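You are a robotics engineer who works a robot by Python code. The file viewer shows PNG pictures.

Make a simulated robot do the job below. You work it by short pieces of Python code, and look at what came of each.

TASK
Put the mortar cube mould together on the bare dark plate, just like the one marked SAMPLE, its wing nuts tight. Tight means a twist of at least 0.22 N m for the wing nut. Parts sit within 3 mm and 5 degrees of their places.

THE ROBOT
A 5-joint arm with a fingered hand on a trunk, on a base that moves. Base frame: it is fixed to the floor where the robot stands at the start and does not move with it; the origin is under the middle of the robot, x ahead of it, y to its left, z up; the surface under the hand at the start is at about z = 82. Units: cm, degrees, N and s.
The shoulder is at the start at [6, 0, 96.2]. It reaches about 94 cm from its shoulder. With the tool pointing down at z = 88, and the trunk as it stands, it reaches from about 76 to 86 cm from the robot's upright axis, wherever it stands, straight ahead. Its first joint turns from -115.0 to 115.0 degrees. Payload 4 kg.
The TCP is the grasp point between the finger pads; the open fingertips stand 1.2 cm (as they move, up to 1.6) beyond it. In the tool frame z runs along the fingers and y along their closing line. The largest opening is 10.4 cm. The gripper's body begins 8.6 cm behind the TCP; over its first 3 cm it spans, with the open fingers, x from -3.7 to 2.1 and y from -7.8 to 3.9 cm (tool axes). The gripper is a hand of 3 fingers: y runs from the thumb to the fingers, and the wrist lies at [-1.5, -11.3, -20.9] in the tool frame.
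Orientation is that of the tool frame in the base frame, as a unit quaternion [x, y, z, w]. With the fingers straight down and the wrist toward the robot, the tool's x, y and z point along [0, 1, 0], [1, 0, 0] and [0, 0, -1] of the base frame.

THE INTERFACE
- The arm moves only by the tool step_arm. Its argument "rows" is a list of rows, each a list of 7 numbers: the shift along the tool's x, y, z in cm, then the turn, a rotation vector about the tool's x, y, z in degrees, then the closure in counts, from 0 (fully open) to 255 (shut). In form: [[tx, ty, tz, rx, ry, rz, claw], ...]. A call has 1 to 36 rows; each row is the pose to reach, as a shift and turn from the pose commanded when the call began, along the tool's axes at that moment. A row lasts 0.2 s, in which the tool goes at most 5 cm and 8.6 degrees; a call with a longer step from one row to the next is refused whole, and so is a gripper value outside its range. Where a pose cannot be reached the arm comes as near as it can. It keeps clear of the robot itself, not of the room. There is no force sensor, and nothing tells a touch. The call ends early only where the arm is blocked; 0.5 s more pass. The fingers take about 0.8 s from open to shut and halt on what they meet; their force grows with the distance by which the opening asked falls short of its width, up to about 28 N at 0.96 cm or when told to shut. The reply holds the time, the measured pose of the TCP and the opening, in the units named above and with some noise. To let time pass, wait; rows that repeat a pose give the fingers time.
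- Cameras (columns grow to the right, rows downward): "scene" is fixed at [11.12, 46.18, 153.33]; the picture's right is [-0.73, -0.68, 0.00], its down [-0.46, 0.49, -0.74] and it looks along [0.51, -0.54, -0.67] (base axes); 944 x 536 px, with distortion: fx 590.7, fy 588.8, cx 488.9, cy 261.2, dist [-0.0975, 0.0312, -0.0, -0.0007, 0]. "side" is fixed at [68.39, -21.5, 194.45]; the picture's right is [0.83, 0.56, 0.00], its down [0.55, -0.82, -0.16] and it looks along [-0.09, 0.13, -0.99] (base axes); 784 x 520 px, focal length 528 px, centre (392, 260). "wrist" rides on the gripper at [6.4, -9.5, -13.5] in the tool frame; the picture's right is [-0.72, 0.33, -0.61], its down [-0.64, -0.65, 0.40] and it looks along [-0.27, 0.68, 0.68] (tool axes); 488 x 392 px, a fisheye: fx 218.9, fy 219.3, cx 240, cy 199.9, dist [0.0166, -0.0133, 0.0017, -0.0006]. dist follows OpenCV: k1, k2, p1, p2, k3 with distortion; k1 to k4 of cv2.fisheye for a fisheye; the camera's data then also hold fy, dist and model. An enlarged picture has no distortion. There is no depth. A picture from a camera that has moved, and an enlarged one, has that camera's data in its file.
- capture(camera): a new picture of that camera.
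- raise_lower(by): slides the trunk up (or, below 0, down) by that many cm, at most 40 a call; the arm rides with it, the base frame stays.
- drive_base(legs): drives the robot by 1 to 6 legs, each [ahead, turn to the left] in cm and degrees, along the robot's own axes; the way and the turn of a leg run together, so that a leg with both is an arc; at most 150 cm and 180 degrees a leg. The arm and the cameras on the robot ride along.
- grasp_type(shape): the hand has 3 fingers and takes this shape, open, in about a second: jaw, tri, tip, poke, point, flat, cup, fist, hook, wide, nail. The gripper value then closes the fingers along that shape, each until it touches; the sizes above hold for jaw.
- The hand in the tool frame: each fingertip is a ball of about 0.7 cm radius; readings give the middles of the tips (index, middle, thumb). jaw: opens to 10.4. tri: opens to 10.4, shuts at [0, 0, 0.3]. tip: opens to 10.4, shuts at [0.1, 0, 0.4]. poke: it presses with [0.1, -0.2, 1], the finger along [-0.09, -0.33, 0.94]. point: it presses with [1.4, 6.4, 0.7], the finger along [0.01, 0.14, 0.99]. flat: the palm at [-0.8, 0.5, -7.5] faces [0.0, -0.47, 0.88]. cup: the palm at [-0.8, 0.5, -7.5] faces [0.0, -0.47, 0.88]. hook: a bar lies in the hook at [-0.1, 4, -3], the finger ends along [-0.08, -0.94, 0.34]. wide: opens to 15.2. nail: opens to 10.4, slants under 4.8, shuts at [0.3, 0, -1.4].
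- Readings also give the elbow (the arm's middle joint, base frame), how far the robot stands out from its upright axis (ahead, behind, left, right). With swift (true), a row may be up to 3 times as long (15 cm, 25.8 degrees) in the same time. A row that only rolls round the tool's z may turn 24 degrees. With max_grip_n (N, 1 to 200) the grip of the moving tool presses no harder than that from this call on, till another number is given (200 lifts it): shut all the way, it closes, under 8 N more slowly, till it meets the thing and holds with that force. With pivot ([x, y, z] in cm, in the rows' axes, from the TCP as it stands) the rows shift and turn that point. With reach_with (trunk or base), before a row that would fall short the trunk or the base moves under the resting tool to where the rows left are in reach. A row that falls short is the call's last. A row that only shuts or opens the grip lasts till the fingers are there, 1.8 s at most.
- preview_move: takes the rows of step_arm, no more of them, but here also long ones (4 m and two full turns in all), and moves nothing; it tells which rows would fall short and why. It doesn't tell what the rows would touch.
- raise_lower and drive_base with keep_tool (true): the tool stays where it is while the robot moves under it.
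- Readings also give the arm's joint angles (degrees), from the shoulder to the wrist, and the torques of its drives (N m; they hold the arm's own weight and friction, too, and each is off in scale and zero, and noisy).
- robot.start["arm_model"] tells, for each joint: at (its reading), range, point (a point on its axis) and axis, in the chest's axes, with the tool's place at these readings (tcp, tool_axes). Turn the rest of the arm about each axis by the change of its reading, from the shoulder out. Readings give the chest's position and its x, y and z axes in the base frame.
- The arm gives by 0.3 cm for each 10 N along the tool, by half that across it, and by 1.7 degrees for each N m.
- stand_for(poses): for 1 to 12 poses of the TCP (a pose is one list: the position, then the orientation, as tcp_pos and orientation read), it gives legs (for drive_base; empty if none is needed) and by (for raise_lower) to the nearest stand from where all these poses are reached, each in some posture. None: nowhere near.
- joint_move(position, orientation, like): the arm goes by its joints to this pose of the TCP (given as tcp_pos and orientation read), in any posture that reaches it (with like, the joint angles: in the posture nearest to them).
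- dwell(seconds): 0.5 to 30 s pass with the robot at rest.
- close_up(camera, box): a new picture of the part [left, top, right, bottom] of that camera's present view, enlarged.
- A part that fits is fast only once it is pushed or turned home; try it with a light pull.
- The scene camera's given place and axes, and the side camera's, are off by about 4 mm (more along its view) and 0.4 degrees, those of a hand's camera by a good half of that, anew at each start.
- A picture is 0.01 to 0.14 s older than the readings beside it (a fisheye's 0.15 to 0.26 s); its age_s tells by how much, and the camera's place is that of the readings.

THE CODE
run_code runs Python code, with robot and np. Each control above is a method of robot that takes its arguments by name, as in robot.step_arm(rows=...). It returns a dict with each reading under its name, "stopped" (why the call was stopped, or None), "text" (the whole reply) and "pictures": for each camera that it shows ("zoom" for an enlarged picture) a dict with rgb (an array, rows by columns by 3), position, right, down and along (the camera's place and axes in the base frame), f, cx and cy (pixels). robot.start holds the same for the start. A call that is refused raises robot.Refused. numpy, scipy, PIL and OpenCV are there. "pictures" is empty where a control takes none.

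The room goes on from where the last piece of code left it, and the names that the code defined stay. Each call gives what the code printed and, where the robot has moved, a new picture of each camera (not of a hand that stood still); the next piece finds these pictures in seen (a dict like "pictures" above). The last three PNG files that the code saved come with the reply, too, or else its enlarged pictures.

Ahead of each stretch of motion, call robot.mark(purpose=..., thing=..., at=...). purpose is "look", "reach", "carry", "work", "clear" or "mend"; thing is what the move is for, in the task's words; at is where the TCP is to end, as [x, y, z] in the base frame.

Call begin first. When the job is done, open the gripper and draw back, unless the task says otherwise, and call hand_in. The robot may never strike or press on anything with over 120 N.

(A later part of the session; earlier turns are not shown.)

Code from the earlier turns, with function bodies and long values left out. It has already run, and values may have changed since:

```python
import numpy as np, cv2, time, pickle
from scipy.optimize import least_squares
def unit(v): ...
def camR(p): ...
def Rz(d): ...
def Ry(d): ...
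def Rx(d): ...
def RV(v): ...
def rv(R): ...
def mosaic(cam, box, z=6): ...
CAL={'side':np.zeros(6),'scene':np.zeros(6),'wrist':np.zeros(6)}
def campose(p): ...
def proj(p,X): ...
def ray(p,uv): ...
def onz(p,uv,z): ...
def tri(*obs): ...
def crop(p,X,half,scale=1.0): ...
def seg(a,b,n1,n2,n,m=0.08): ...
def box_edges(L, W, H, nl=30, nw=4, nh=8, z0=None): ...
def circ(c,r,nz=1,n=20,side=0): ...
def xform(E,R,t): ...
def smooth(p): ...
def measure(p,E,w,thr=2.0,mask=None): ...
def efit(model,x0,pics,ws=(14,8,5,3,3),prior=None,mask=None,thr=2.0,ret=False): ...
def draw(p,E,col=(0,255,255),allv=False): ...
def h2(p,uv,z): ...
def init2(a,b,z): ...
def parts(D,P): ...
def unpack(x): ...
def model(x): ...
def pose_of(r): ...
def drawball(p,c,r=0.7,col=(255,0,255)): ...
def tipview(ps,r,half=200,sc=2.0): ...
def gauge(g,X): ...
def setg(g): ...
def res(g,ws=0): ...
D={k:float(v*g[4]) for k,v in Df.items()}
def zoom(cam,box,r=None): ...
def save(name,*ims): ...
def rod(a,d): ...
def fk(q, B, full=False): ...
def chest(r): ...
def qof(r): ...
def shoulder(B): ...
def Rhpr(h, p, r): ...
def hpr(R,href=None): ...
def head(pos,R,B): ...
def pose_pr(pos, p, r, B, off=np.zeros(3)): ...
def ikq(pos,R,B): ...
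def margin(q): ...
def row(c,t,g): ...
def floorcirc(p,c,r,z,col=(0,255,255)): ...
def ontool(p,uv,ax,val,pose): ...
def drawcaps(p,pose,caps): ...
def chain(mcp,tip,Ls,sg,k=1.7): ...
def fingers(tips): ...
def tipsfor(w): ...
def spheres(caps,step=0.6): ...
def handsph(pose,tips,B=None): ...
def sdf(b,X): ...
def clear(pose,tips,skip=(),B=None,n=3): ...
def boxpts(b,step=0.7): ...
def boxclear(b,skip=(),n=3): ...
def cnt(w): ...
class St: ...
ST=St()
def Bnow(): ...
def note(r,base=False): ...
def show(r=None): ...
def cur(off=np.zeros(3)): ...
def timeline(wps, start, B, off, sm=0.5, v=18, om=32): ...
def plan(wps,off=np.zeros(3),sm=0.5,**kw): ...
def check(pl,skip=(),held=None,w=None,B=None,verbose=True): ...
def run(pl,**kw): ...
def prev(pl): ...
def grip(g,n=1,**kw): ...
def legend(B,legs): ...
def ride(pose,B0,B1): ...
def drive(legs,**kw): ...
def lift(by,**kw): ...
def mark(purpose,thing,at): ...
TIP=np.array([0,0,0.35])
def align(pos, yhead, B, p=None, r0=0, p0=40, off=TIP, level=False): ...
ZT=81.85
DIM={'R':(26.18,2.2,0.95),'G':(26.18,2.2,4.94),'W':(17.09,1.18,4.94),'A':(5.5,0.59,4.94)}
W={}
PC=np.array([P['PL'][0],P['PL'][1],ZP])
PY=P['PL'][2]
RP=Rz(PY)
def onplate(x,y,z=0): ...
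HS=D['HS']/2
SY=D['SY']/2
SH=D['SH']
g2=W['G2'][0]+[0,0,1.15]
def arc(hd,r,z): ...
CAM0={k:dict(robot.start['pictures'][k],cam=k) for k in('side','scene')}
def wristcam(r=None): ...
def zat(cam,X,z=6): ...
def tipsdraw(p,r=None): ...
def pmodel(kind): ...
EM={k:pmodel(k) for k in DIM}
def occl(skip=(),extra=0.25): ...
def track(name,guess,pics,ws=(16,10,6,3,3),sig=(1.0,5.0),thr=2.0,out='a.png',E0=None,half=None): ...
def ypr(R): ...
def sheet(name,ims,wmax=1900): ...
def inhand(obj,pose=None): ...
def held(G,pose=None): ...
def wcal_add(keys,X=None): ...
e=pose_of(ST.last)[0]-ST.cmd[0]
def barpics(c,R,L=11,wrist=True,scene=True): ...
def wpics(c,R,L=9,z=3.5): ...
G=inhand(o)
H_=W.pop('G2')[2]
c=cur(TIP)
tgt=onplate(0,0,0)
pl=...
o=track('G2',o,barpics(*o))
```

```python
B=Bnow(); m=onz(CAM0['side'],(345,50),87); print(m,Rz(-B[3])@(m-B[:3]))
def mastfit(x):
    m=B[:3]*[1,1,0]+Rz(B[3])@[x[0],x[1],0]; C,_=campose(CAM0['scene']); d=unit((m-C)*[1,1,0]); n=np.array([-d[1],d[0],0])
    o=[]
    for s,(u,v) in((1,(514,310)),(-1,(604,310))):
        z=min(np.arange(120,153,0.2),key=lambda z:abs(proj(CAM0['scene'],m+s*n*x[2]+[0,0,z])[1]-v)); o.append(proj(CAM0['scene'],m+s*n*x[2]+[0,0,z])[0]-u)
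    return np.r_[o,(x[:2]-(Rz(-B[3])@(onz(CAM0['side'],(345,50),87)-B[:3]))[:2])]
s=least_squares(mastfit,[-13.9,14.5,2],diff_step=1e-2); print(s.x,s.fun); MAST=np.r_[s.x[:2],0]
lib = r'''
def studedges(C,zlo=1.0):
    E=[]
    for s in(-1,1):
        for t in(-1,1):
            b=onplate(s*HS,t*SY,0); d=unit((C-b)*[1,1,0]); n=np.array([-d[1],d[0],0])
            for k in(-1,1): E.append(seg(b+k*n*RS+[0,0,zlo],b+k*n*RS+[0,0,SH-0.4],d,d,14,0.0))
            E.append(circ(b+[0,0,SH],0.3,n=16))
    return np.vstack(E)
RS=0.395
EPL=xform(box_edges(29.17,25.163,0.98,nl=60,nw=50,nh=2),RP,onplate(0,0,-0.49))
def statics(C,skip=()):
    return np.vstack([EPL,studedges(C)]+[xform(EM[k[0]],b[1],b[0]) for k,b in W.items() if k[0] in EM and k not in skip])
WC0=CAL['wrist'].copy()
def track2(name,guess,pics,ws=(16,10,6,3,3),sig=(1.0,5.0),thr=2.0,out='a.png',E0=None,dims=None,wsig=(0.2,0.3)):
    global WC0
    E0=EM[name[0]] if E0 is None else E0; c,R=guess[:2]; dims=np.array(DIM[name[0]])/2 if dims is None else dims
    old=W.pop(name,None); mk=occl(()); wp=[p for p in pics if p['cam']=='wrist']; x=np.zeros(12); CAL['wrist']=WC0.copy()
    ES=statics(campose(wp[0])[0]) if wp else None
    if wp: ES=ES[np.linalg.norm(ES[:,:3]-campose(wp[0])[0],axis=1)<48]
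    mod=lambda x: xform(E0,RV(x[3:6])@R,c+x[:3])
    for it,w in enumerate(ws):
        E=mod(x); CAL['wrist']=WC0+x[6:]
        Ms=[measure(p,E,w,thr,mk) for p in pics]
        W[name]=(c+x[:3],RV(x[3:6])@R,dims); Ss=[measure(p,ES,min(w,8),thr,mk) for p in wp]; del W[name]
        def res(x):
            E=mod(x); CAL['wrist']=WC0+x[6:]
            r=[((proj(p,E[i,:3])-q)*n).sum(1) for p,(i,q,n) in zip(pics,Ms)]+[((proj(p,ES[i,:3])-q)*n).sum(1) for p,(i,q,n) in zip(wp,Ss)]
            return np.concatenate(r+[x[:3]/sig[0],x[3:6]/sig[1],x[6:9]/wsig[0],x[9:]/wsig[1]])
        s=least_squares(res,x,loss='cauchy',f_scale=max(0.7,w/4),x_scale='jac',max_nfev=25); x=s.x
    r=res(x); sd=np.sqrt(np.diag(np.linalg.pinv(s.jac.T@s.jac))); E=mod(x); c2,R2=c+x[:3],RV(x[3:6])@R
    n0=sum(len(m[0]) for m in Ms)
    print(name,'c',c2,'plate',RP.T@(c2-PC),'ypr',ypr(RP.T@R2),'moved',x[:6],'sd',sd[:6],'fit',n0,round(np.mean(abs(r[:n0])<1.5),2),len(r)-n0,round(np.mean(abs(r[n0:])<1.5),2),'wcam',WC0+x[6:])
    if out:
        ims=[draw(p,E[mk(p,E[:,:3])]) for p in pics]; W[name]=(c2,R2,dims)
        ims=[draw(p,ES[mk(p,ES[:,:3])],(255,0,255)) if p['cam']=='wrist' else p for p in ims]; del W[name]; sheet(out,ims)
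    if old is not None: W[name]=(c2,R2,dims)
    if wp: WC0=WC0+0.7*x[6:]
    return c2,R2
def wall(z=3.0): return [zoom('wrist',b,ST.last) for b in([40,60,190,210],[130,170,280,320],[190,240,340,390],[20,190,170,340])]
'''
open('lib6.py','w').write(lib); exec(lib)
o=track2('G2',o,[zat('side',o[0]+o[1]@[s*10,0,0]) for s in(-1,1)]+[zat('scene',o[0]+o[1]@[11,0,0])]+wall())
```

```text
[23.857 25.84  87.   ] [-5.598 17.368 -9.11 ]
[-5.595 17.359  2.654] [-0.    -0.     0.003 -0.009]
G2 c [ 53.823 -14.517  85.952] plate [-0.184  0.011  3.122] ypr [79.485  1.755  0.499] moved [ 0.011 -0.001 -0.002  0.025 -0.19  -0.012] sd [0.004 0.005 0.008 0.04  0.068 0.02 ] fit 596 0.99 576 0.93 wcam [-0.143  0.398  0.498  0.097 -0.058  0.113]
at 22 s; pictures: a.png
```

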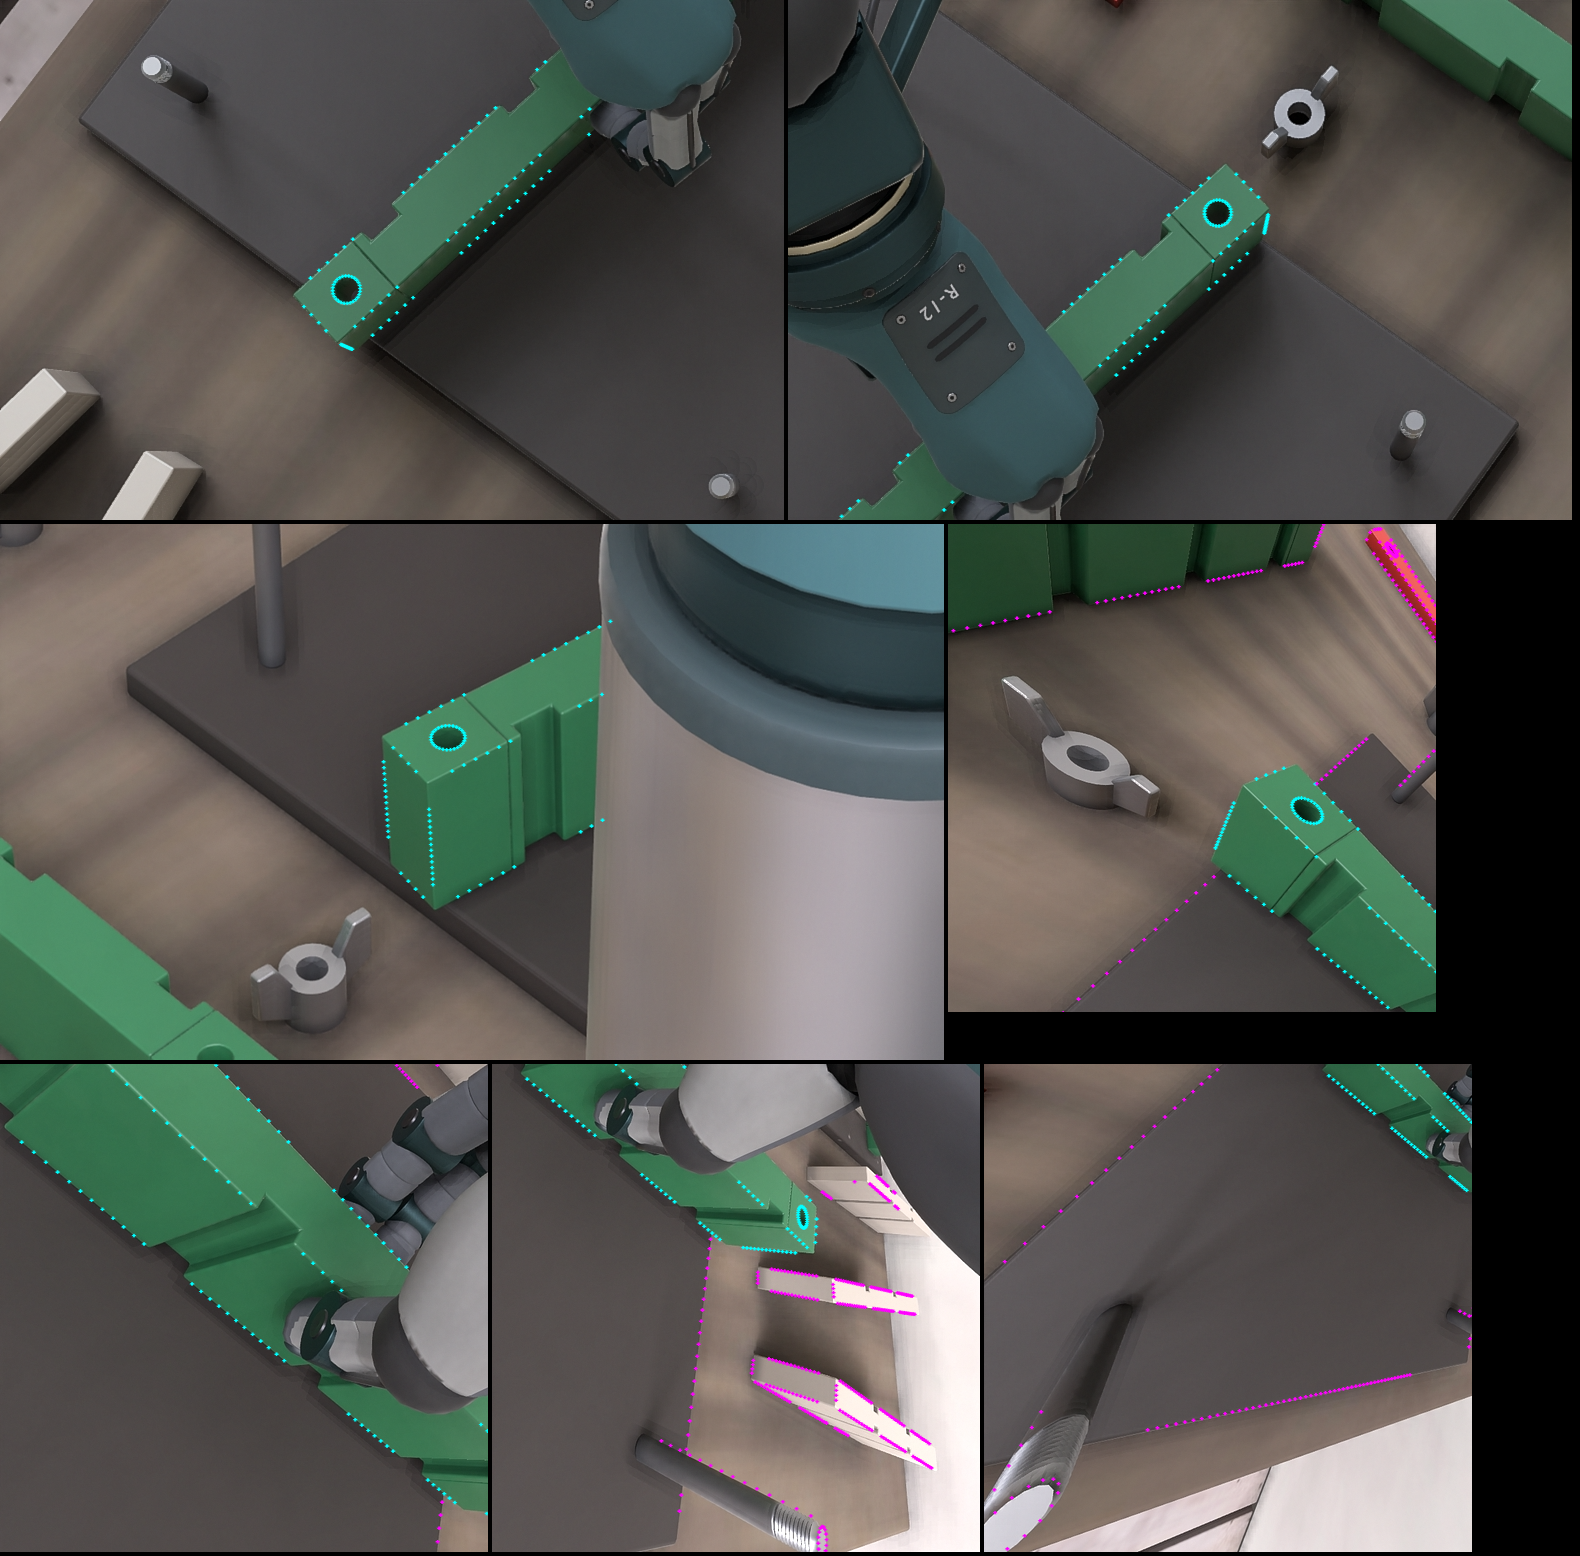

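```python
OFF=np.array([0,-0.15,0.35]); c=cur(OFF); B=Bnow()
ctr=c[:3]+[0.15,0,-0.68]
def plev(r): return min(50,np.degrees(np.arctan(np.tan(np.radians(37))/np.cos(np.radians(r)))))
mark('work','green end wall (far one)',ctr)
pl=plan([list(ctr)+[None,None,None,0.15]],off=OFF,sm=0.3); run(pl)
pl=plan([list(ctr)+[plev(r_),r_,None,0.7] for r_ in(-10,0,12)],off=OFF); check(pl,w=2.0); run(pl,max_grip_n=8)
R=ST.cmd[1]; yaw=np.degrees(np.arctan2(R[1,0],R[0,0])); print('x heading',yaw)
gs=(onplate(0,0,2.47),Rz(yaw))
o=track2('G2',gs,[zat('side',gs[0]+gs[1]@[s*10,0,0]) for s in(-1,1)]+[zat('scene',gs[0]+gs[1]@[11,0,0])]+wall(),ws=(30,20,10,6,3))
```

```text
t 22.5 tcp [ 54.31 -14.49  87.15] err [ 0.135 -0.027  0.136] [ 0.137 -0.2   -0.06 ] w 1.38 q [-47.3  11.4 120.4   9.5 -19.6] tq [ -0.13 -12.65  -8.36  -1.19   0.16] B [  8.232  16.412  96.112 -76.751] tips [[0.69, 1.32, 0.42], [-1.08, 1.45, 0.37], [0.07, -1.74, 0.31]]
rows 11 joint margin 26.3 q_end [-44.75   11.495 120.692  10.207  12.   ] hand [(2.93, 'plate', 10), (3.91, 'table', 10), (8.13, 'sNL', 0), (8.79, 'sFR', 5)] held []
t 25.0 tcp [ 54.19 -14.49  87.2 ] err [0.096 0.142 0.181] [-0.013  0.236  0.332] w 1.61 q [-45.   11.3 120.7  10.5  11.8] tq [  1.07 -12.48  -6.5   -0.48   0.3 ] B [  8.23   16.411  96.111 -76.751] tips [[0.59, 1.17, 0.43], [-1.04, 1.83, 0.49], [-0.37, -1.95, 0.29]]
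x heading 48.44331126007617
G2 c [ 53.273 -14.528  86.663] plate [-0.733 -0.023  3.833] ypr [56.107 -2.978  4.279] moved [-0.734  0.007  1.363  5.005  1.461  5.422] sd [0.013 0.014 0.02  0.203 0.243 0.093] fit 139 0.68 478 0.95 wcam [-0.225  0.238  0.356  0.188 -0.433 -0.597]
at 25 s; pictures: scene, wrist, side, a.png
```

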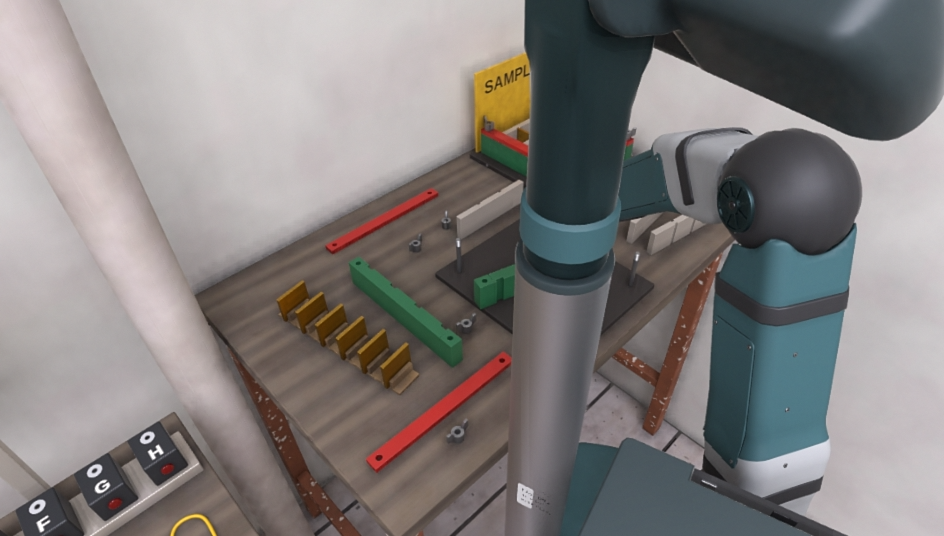

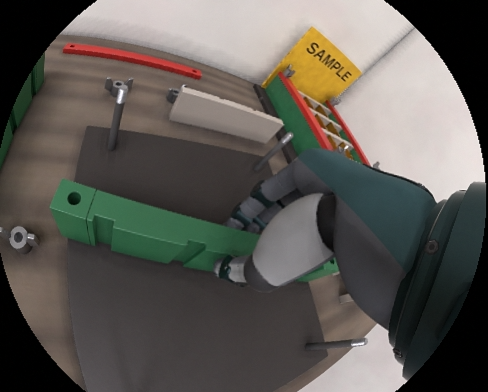

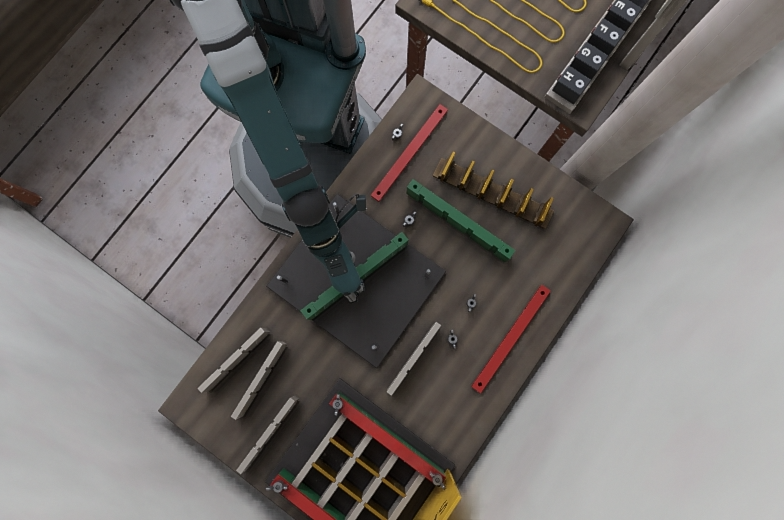

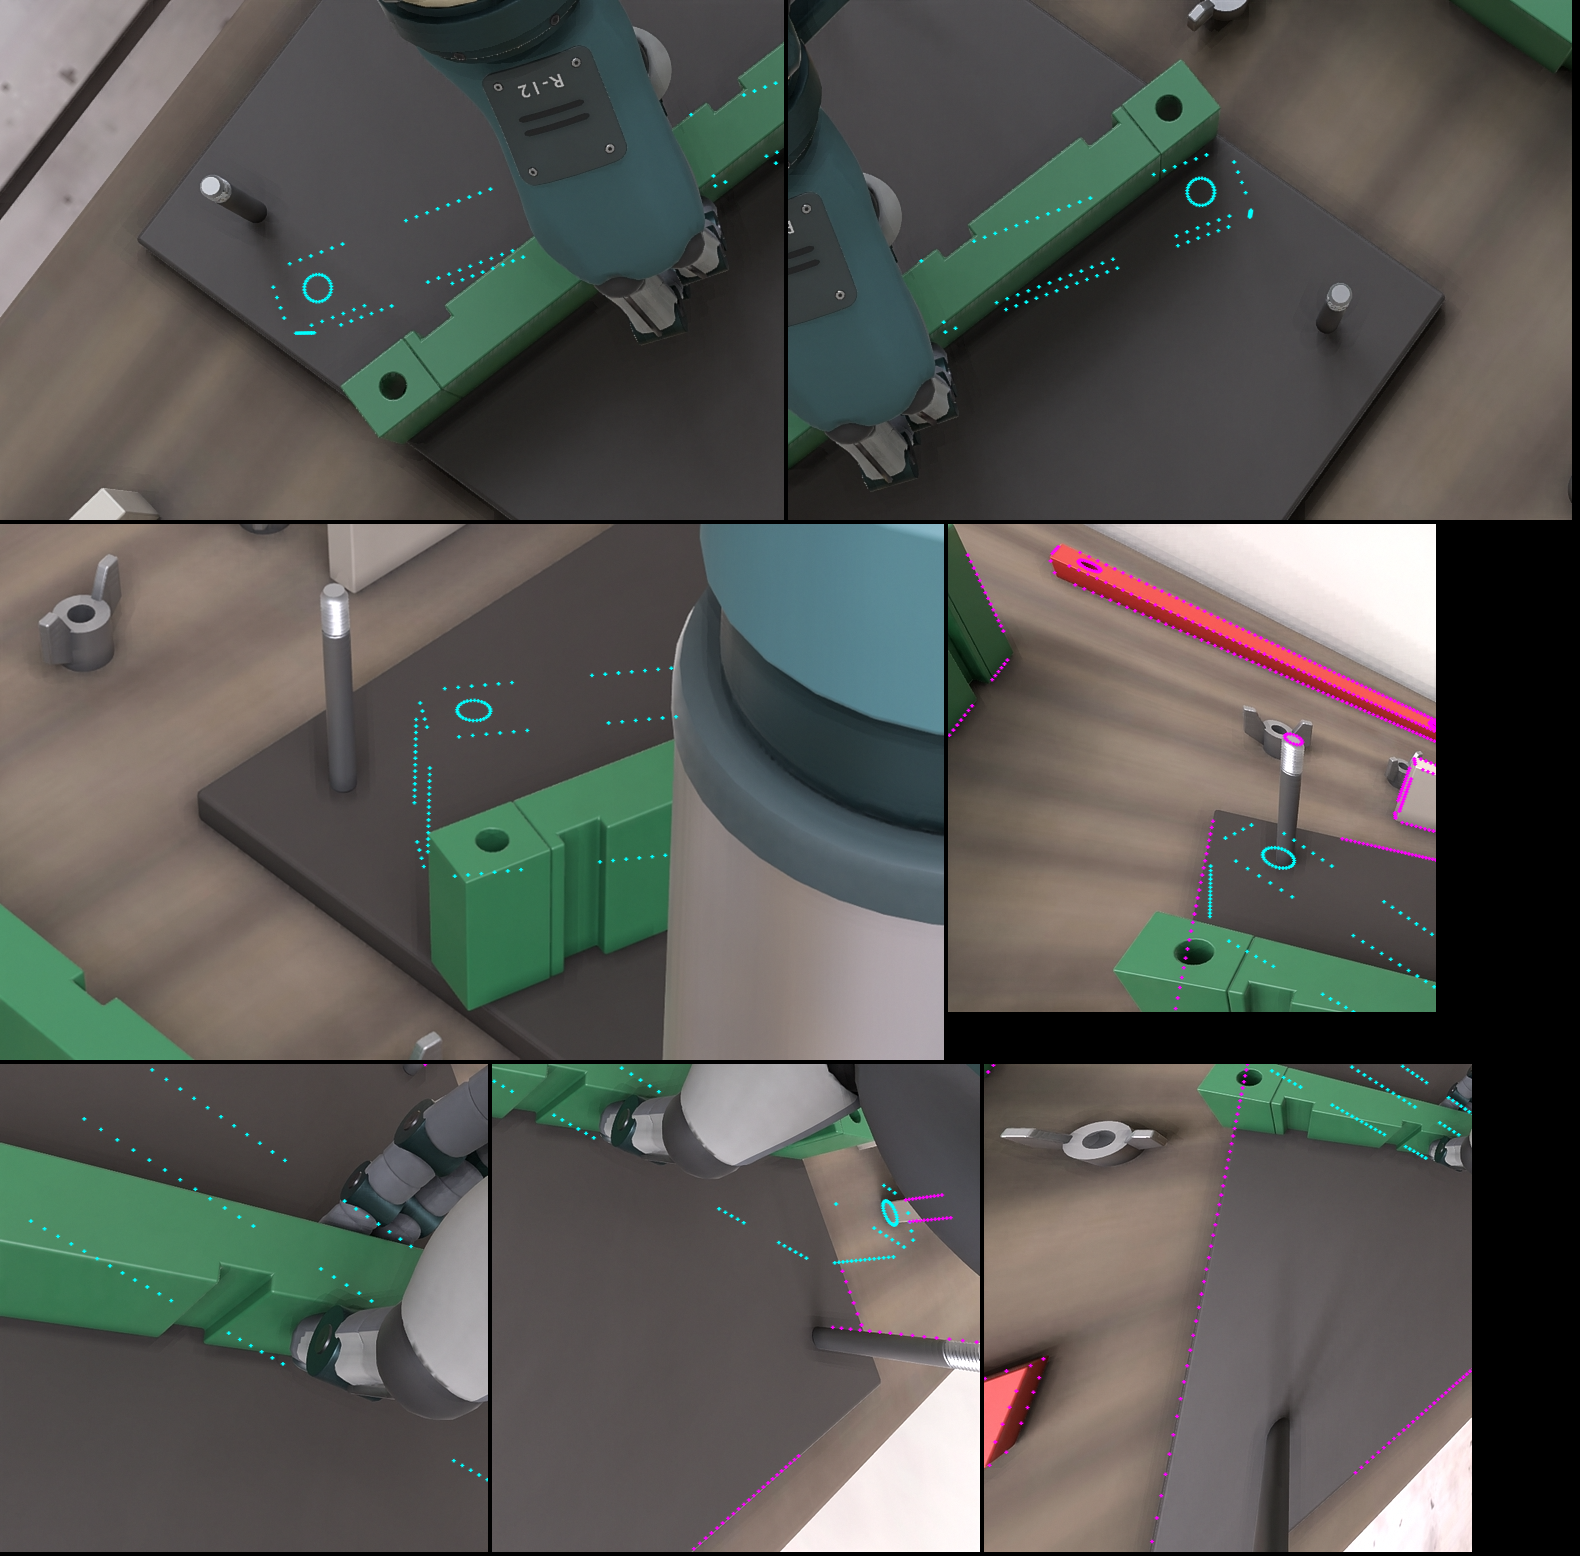

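```python
def barinit(L=HS,ztop=None):
    pass
gs=(onplate(0,0,2.47),Rz(70))
def look_bar(name,gs,ws=(24,14,8,5,3),L=10,sc=(1,),**kw):
    return track2(name,gs,[zat('side',gs[0]+gs[1]@[s*L,0,0]) for s in(-1,1)]+[zat('scene',gs[0]+gs[1]@[s*L,0,0]) for s in sc]+wall(),ws=ws,**kw)
WC0=np.array([-0.17,0.42,0.42,0.15,-0.05,0.1])
o=look_bar('G2',gs,out=None)
c=cur(OFF); up=ctr+[0,0,0.6]
grip(255,1,max_grip_n=22)
pl=plan([list(up)+[None,None,None,0.12],list(up)+[plev(22),22,None,0.6],list(up)+[plev(32),32,None,0.6]],off=OFF); check(pl,w=2.0); run(pl)
R=ST.cmd[1]; yaw=np.degrees(np.arctan2(R[1,0],R[0,0])); print('x heading',yaw)
sheet('a.png',[zat('side',PC+[0,0,4],3)])
```

```text
G2 c [ 53.977 -14.349  85.688] plate [-0.037  0.186  2.858] ypr [74.462  0.955 -0.009] moved [-0.029  0.187  0.388 -0.906  0.301  2.113] sd [0.004 0.006 0.019 0.116 0.095 0.027] fit 564 0.9 487 0.88 wcam [-0.105  0.388  0.267  0.449 -0.474 -0.385]
t 25.6 tcp [ 54.2  -14.52  87.18] err [0.106 0.112 0.161] [-0.013  0.236  0.332] w 1.49 q [-44.9  11.4 120.7  10.5  11.8] tq [  1.39 -11.77  -7.12  -0.58   0.28] B [  8.229  16.413  96.111 -76.75 ] tips [[0.45, 1.16, 0.38], [-1.14, 1.74, 0.36], [-0.15, -1.76, 0.35]]
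rows 10 joint margin 21.5 q_end [-43.571   9.336 125.481   3.565  32.   ] hand [(3.02, 'plate', 0), (4.0, 'table', 0), (8.99, 'sNR', 9), (9.08, 'sFR', 0), (9.31, 'sNL', 9)] held []
t 28.4 tcp [ 54.   -14.75  87.5 ] err [ 0.015 -0.058 -0.1  ] [0.076 0.514 0.103] w 1.26 q [-43.5   9.4 125.5   3.9  31.8] tq [  0.2  -15.42 -10.05  -1.7    0.29] B [  8.231  16.411  96.111 -76.75 ] tips [[0.51, 1.39, 0.45], [-1.08, 1.54, 0.42], [0.13, -1.7, 0.25]]
x heading 31.78474378296566
at 28 s; pictures: scene, wrist, side, a.png
```

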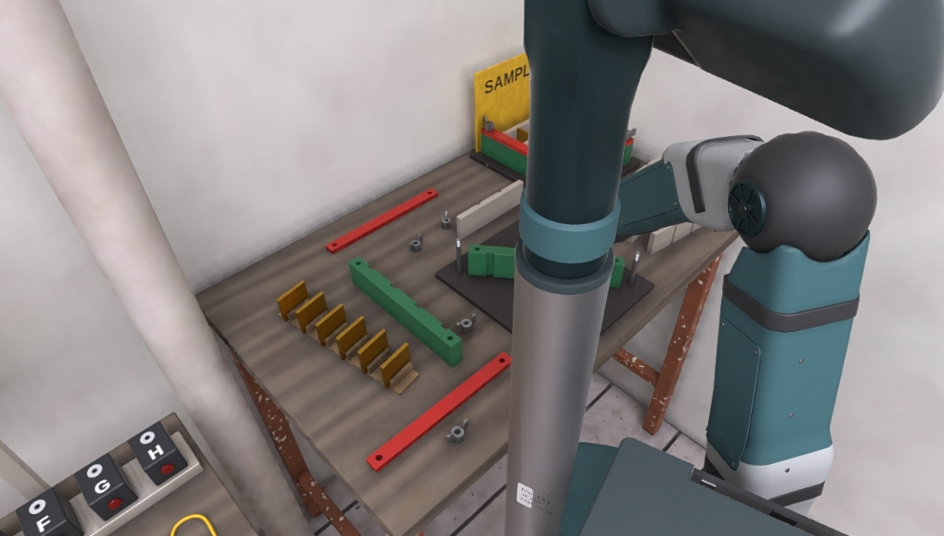

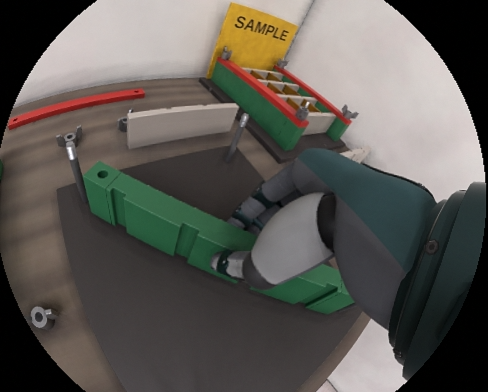

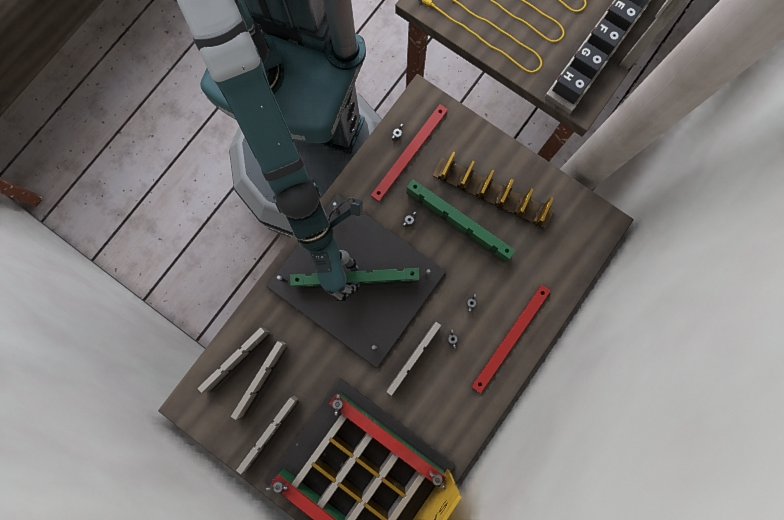

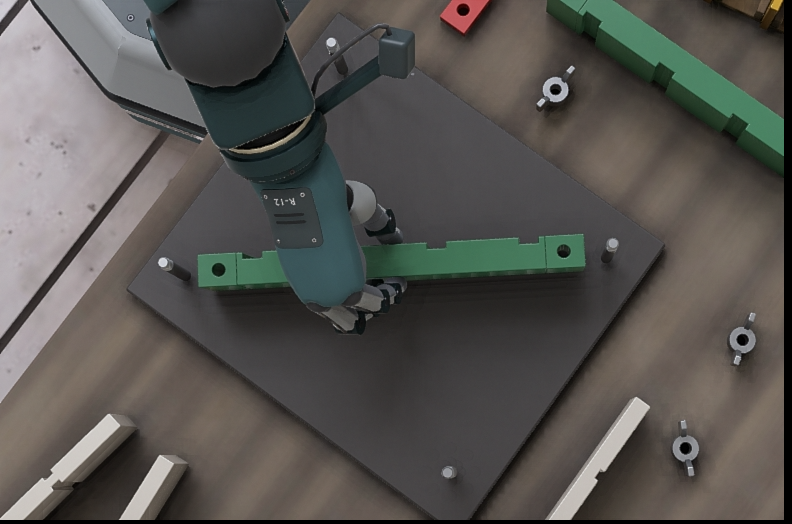

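```python
gs=(onplate(0,0,3.2),Rz(36.7)@Ry(-3))
o=look_bar('G2',gs,out=None); print(inhand(o)[0])
pl=plan([list(up)+[plev(r_),r_,None,0.6] for r_ in(42,51,58,66)],off=OFF); check(pl,w=2.0); run(pl)
R=ST.cmd[1]; yaw=np.degrees(np.arctan2(R[1,0],R[0,0])); print('x heading',yaw,'dip',np.degrees(np.arcsin(R[2,1])),'h',head(*ST.cmd,Bnow()))
gs=(o[0],Rz(yaw+4)@Ry(-3))
o=look_bar('G2',gs,ws=(30,20,10,6,3)); print(inhand(o)[0])
```

```text
G2 c [ 54.088 -14.549  85.783] plate [ 0.082 -0.01   2.953] ypr [38.861 -1.219  3.177] moved [ 0.082 -0.014 -0.247  1.487  3.323 -0.071] sd [0.005 0.005 0.015 0.083 0.095 0.023] fit 537 0.92 516 0.95 wcam [-0.412  0.535  0.415  0.137  0.053  0.205]
[-0.487 -0.067  1.758]
rows 13 joint margin 11.9 q_end [-42.65    8.709 135.126 -13.83   66.   ] hand [(2.66, 'plate', 12), (3.64, 'table', 12), (4.86, 'sNR', 12), (6.04, 'sNL', 12)] held []
t 31.3 tcp [ 53.83 -14.63  87.49] err [ 0.037  0.087 -0.007] [-0.211  0.18   0.233] w 1.33 q [-42.7   8.7 135.3 -13.9  65.6] tq [  0.66 -13.23  -7.6   -1.75   0.35] B [  8.232  16.41   96.111 -76.75 ] tips [[0.53, 1.26, 0.45], [-1.03, 1.6, 0.43], [-0.19, -1.7, 0.31]]
x heading 0.6081941919145434 dip -7.933120179131712 h -34.1001036320814
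G2 c [ 54.181 -14.394  87.176] plate [0.168 0.148 4.346] ypr [ 6.508 11.565  1.585] moved [ 0.092  0.155  1.393  0.467 14.643 -0.565] sd [0.027 0.024 0.034 0.521 0.205 0.122] fit 187 0.69 791 0.97 wcam [-0.072  0.499  0.261  0.291 -0.306 -0.076]
[ 0.055 -0.215  0.554]
at 31 s; pictures: scene, wrist, side, a.png
```

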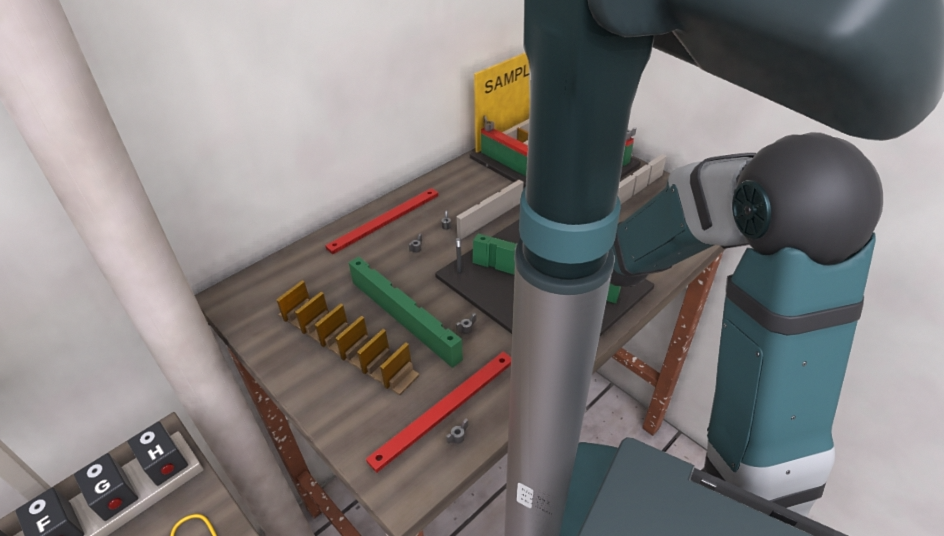

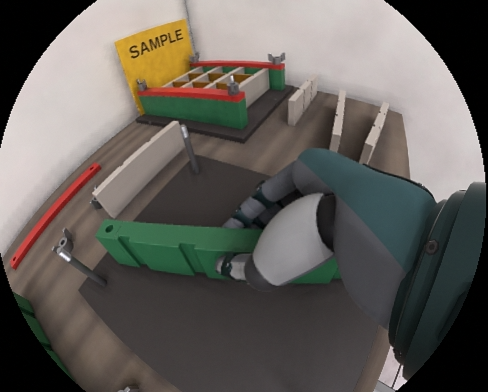

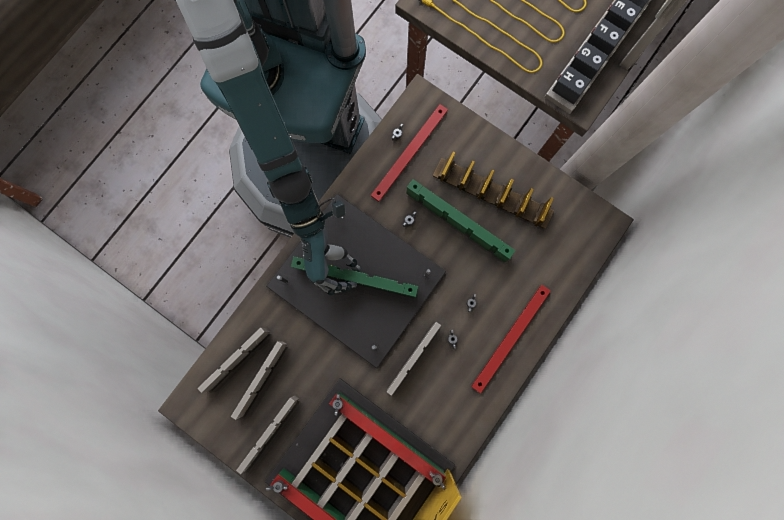

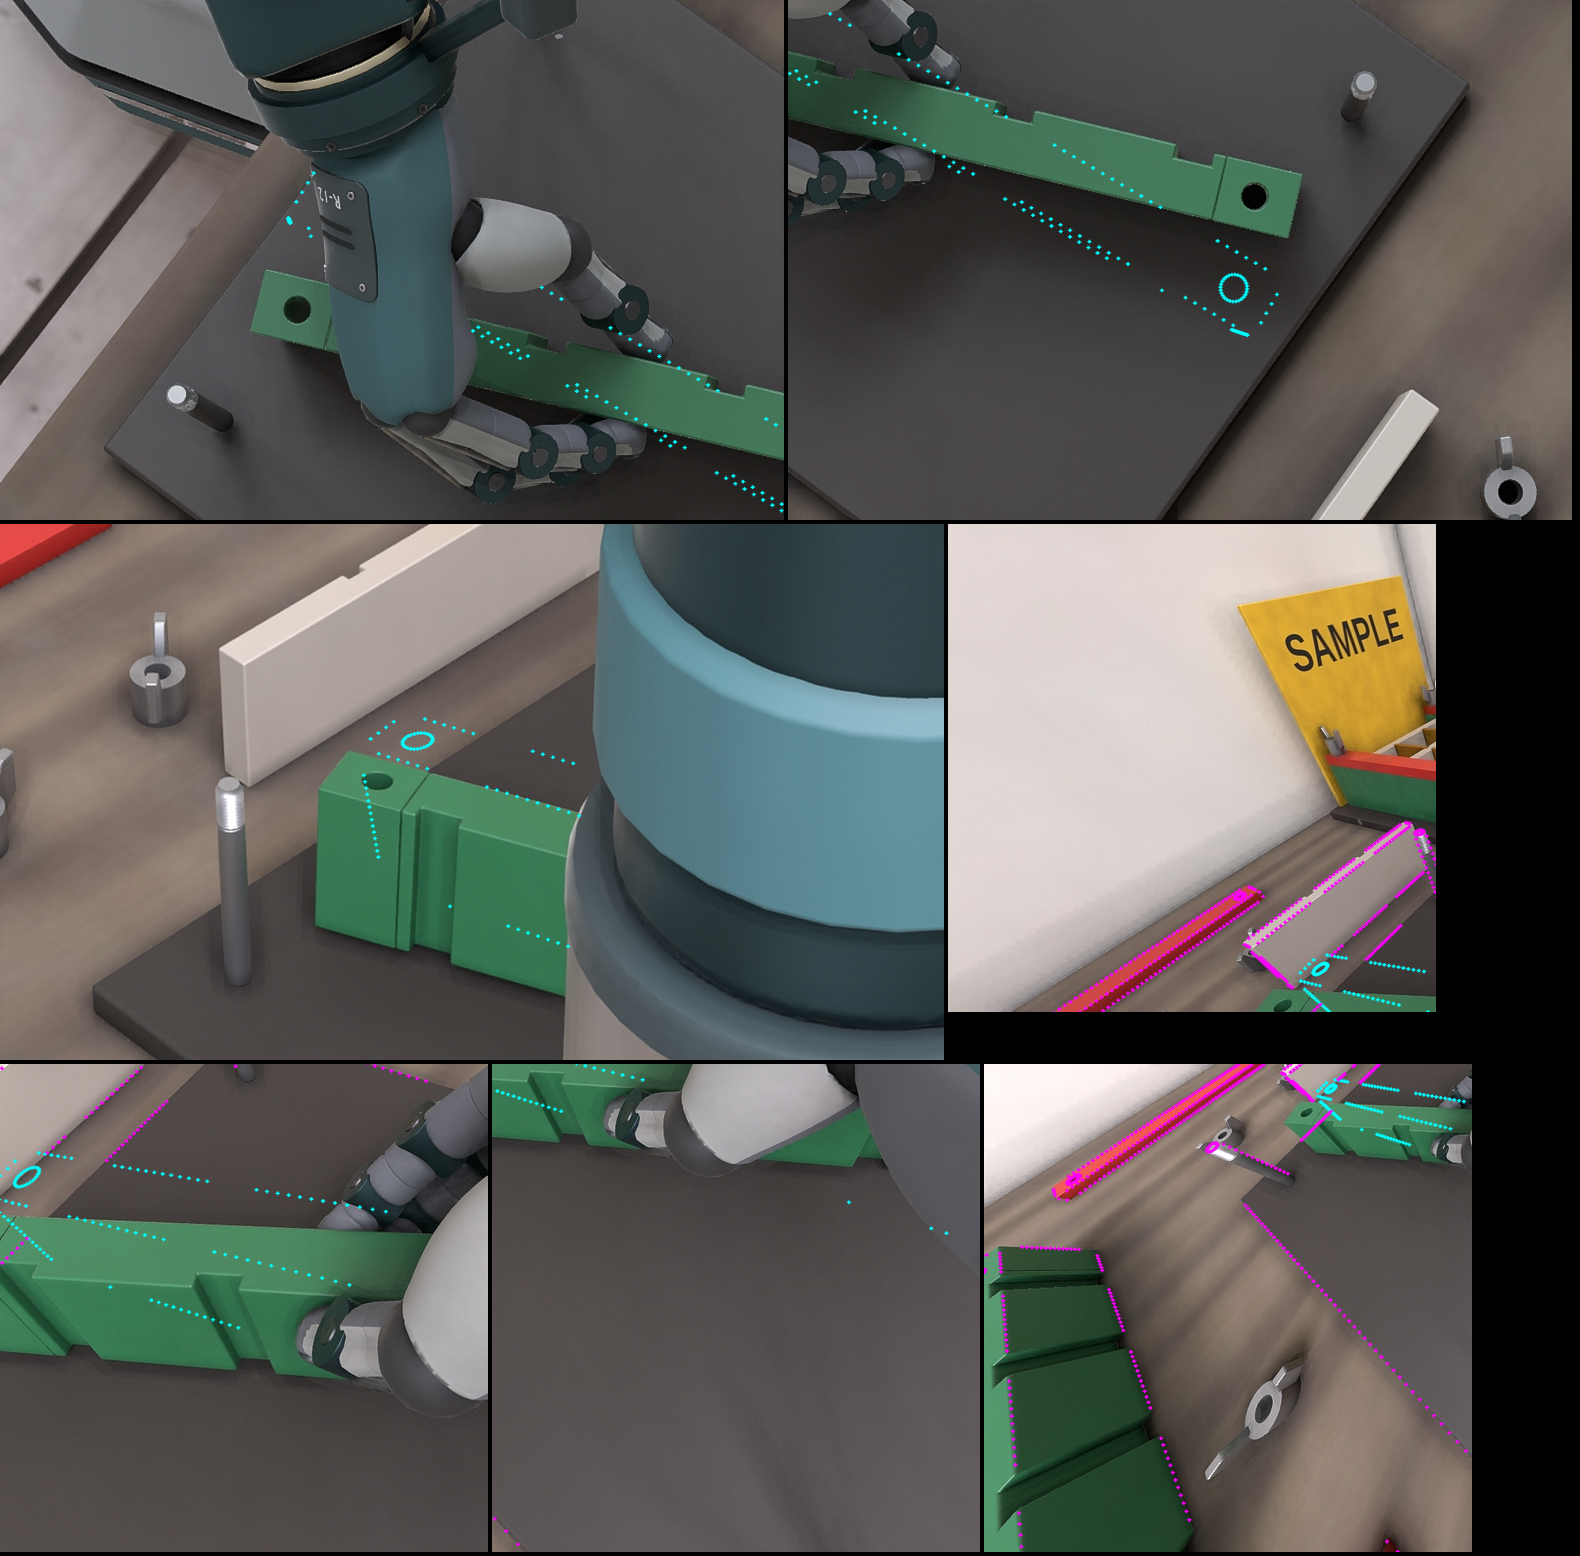

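```python
gs=(onplate(0,0,3.0),Rz(21)@Ry(-2))
o=look_bar('G2',gs,ws=(24,14,8,5,3)); print(inhand(o)[0], ypr(o[1]))
G=inhand(o); print('n in tool',G[1][:,1],'axis in tool',G[1][:,0],'up in tool',G[1][:,2])
pm=pose_of(ST.last)
for t in ST.last['fingertips']: print(o[1].T@(pm[0]+pm[1]@np.array(t)-o[0]))
```

```text
G2 c [ 53.945 -14.462  85.667] plate [-0.064  0.071  2.837] ypr [22.445  0.249  5.859] moved [-0.062  0.074 -0.163  4.697  4.161 -0.814] sd [0.006 0.006 0.016 0.119 0.098 0.029] fit 479 0.96 847 0.98 wcam [-0.067  0.525  0.237  0.32  -0.317 -0.052]
[-1.17   0.025  1.437] [20.096  0.249  5.859]
n in tool [-0.165 -0.979 -0.118] axis in tool [ 0.67  -0.199  0.715] up in tool [ 0.723 -0.039 -0.689]
[ 0.257 -1.304  1.85 ]
[-0.876 -1.384  0.728]
[0.252 1.729 1.534]
at 31 s; pictures: a.png
```

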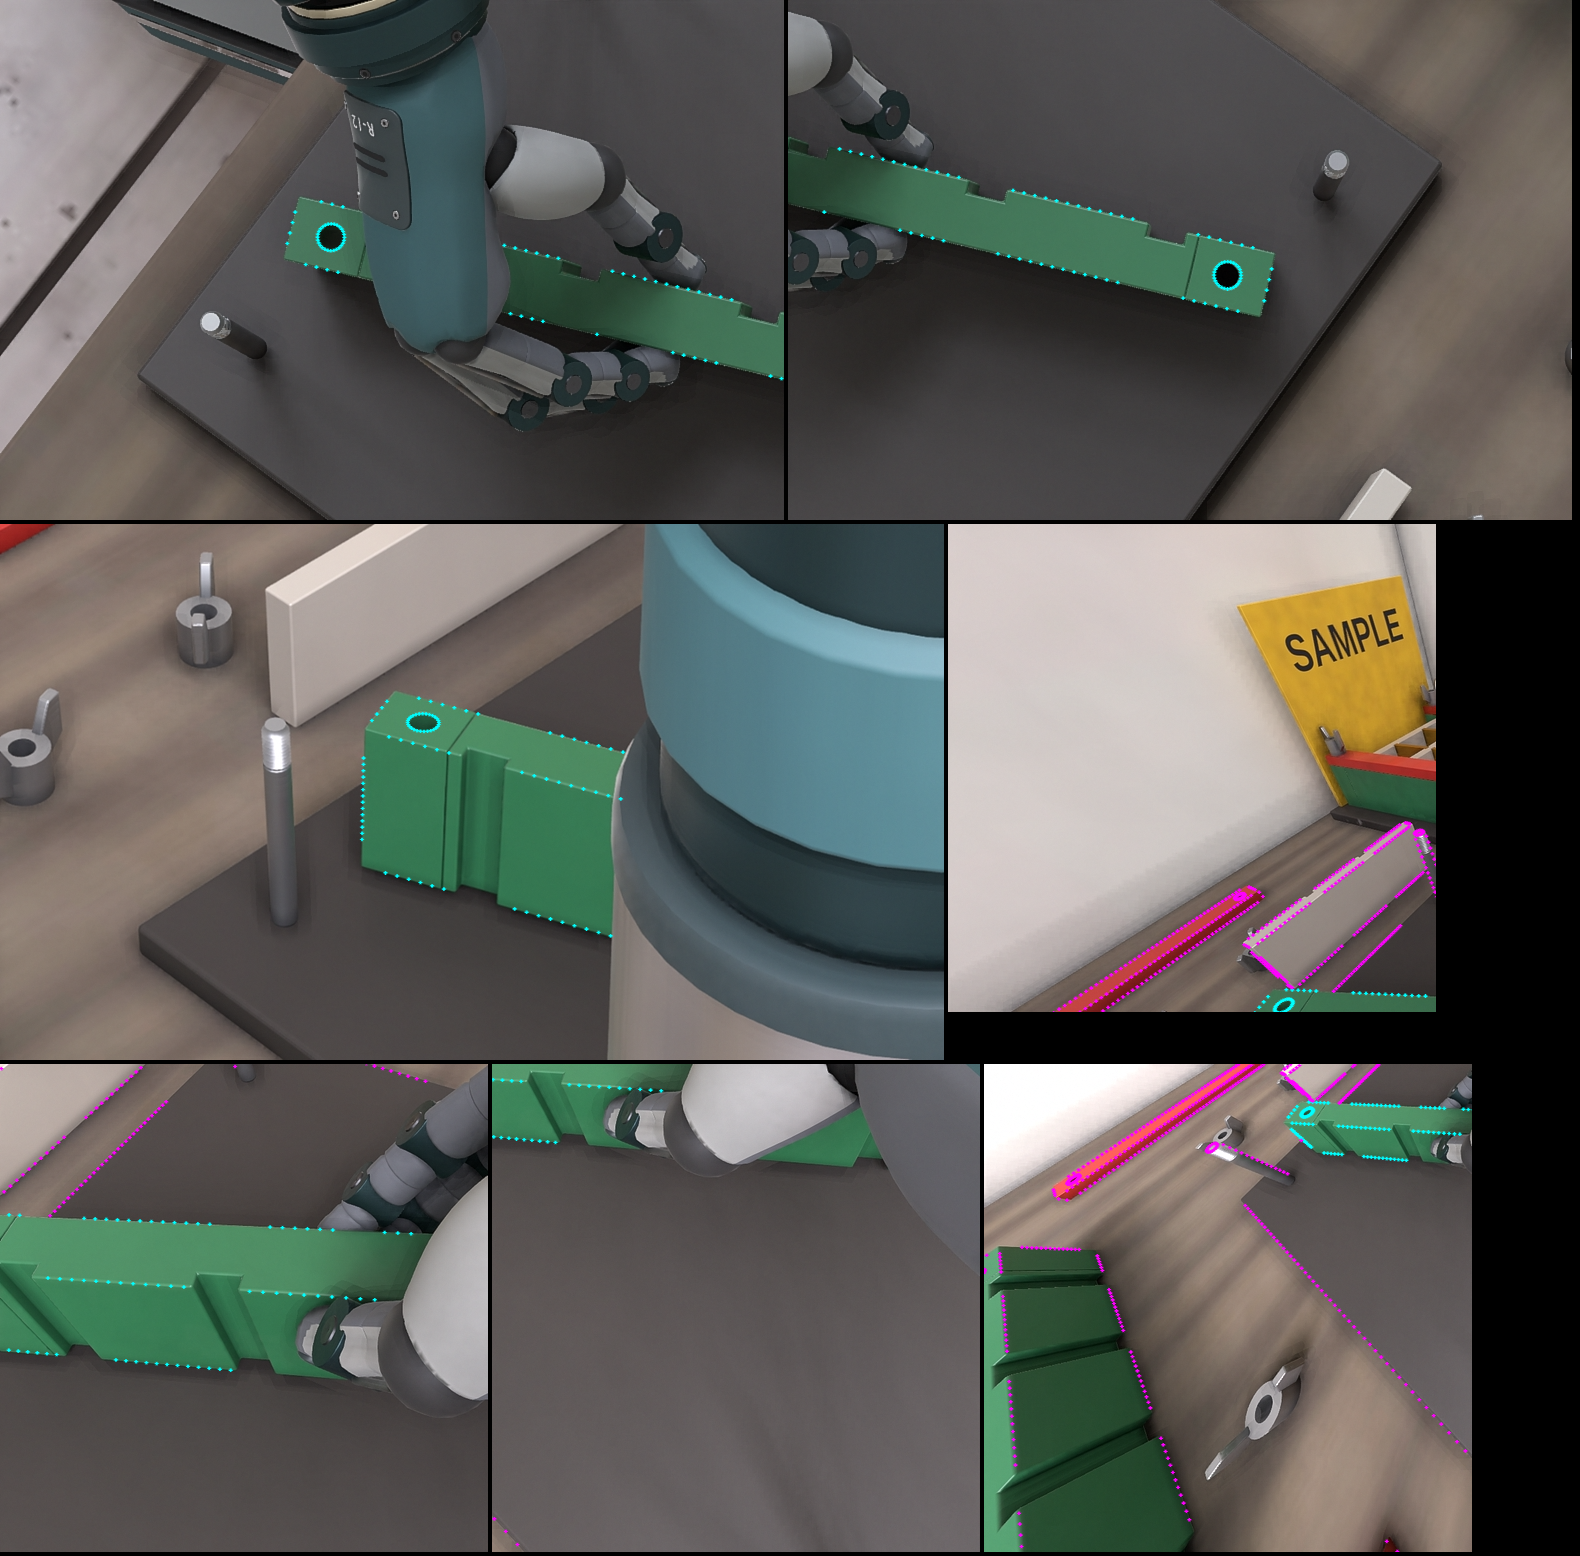

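```python
ZP=ZT+1.22; PC[2]=ZP; SH=D['SH']-0.24
W['plate']=(onplate(0,0,-0.61),RP,np.array([14.59,12.58,0.61]))
lib = r'''
def solve(G,Xt,Rt,pt=np.zeros(3),wts=(0.02,1,1),B=None,x0=None,off=TIP):
    # hand pose that brings object point pt (object frame) to Xt and its turn nearest to Rt; wts about the object's x,y,z
    B=Bnow() if B is None else B; o=G[0]+G[1]@np.array(pt,float); x0=cur()[3:] if x0 is None else x0
    f=lambda x: rv(Rt.T@pose_pr(Xt,x[0],x[1],B,o)[1]@G[1])*wts
    x=least_squares(f,x0).x; t=pose_pr(Xt,x[0],x[1],B,o)
    return list(t[0]+t[1]@off)+list(x), rv(Rt.T@t[1]@G[1]), t
'''
open('lib7.py','w').write(lib); exec(lib)
B=Bnow()
for yaw in(15,12,8,5):
    w,e,t=solve(G,onplate(0,0,2.8),Rz(yaw)); print(yaw,np.array(w),e,head(*t,B),ikq(*t,B),clear(t,tipsfor(2.0),B=B))
for pp in(35,40,45,50):
    pos=onplate(0,-SY,3.6); a=align(pos,PY-90,B,p=pp,r0=50); t=pose_pr(pos,a[0],a[1],B,TIP); print(a,head(*t,B),clear(t,tipsfor(2.0),B=B))
```

```text
15 [ 54.128 -14.943  87.41   43.769  73.161] [13.982 -0.005  0.009] -34.30149111488177 [-42.448   8.58  131.4    -3.745  73.161] [(2.39, 'plate'), (3.61, 'table'), (4.58, 'sNR')]
12 [ 54.129 -15.053  87.377  40.82   77.129] [17.959 -0.006  0.01 ] -34.36400327082236 [-42.386   8.796 129.734   0.654  77.129] [(2.27, 'plate'), (3.49, 'table'), (4.42, 'sNR')]
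8 [ 54.109 -15.176  87.33   37.659  82.23 ] [22.475 -0.006  0.011] -34.40982193975917 [-42.34    9.122 128.011   5.212  82.23 ] [(2.14, 'plate'), (3.36, 'table'), (4.24, 'sNR')]
5 [ 54.082 -15.254  87.295  35.727  85.959] [25.424 -0.006  0.011] -34.418533059745876 [-42.331   9.349 127.02    7.908  85.959] [(2.06, 'plate'), (3.28, 'table'), (4.14, 'sNR')]
(35, np.float64(55.947488819658496), {'yaw': np.float64(7.4), 'dip': np.float64(-13.7), 'a': np.float64(28.4)}) -42.029976977453394 [(1.91, 'plate'), (3.13, 'table'), (4.58, 'WB')]
(40, np.float64(57.66273291838934), {'yaw': np.float64(6.9), 'dip': np.float64(-10.7), 'a': np.float64(32.9)}) -42.05403643252464 [(1.92, 'plate'), (3.14, 'table'), (4.07, 'sNR')]
(45, np.float64(59.65129368294703), {'yaw': np.float64(6.2), 'dip': np.float64(-8.1), 'a': np.float64(37.6)}) -42.07738792157277 [(1.93, 'plate'), (3.14, 'sNR'), (3.15, 'table')]
(50, np.float64(61.92971783923519), {'yaw': np.float64(5.2), 'dip': np.float64(-5.7), 'a': np.float64(42.5)}) -42.09810098133028 [(1.93, 'plate'), (2.2, 'sNR'), (3.15, 'table')]
at 31 s; pictures: none, as the robot has not moved
```

```python
W['G2']=(onplate(-0.15,0.3,2.47),Rz(20.1),H_); bc,bR=W['G2'][:2]
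def onbar(s,n,z): 
    v=bc+bR@[s,n,0]; v[2]=ZP+z; return list(v)
mark('work','green end wall (far one)',onbar(7.5,-4.3,2.3))
g=cnt(3.7)
pl=plan([[None]*5+[g,-0.6],onbar(0,0,3.4)+[47,60,g,0.5],onbar(7.5,-0.2,2.3)+[43,56,g,0.5],onbar(7.5,-0.7,2.3)+[43,56,g,0.2],onbar(7.0,-4.4,2.3)+[43,58,g,0.22]],off=TIP,sm=0.4)
check(pl[:12],w=3.7); print([clear(t,tipsfor(3.7),n=1) for t,_ in pl[:13]]); check(pl,skip=('G2',),w=3.7)
```

```text
rows 12 joint margin 11.9 q_end [-48.336  18.605 119.149  -0.749  56.33 ] hand [(-0.55, 'G2', 11), (0.56, 'plate', 11), (1.78, 'table', 11), (4.86, 'sNR', 0), (5.96, 'sFL', 10)] held []
[[(0.26, 'G2')], [(0.26, 'G2')], [(0.26, 'G2')], [(0.31, 'G2')], [(0.47, 'G2')], [(0.56, 'G2')], [(0.56, 'G2')], [(0.63, 'G2')], [(0.62, 'G2')], [(0.53, 'G2')], [(0.15, 'G2')], [(-0.55, 'G2')], [(-1.33, 'G2')]]
rows 17 joint margin 11.9 q_end [-46.001  21.115 115.401   0.489  58.   ] hand [(0.52, 'plate', 15), (1.74, 'table', 15), (3.53, 'sFR', 16), (4.86, 'sNR', 0), (5.96, 'sFL', 10)] held []
at 31 s; pictures: none, as the robot has not moved
```

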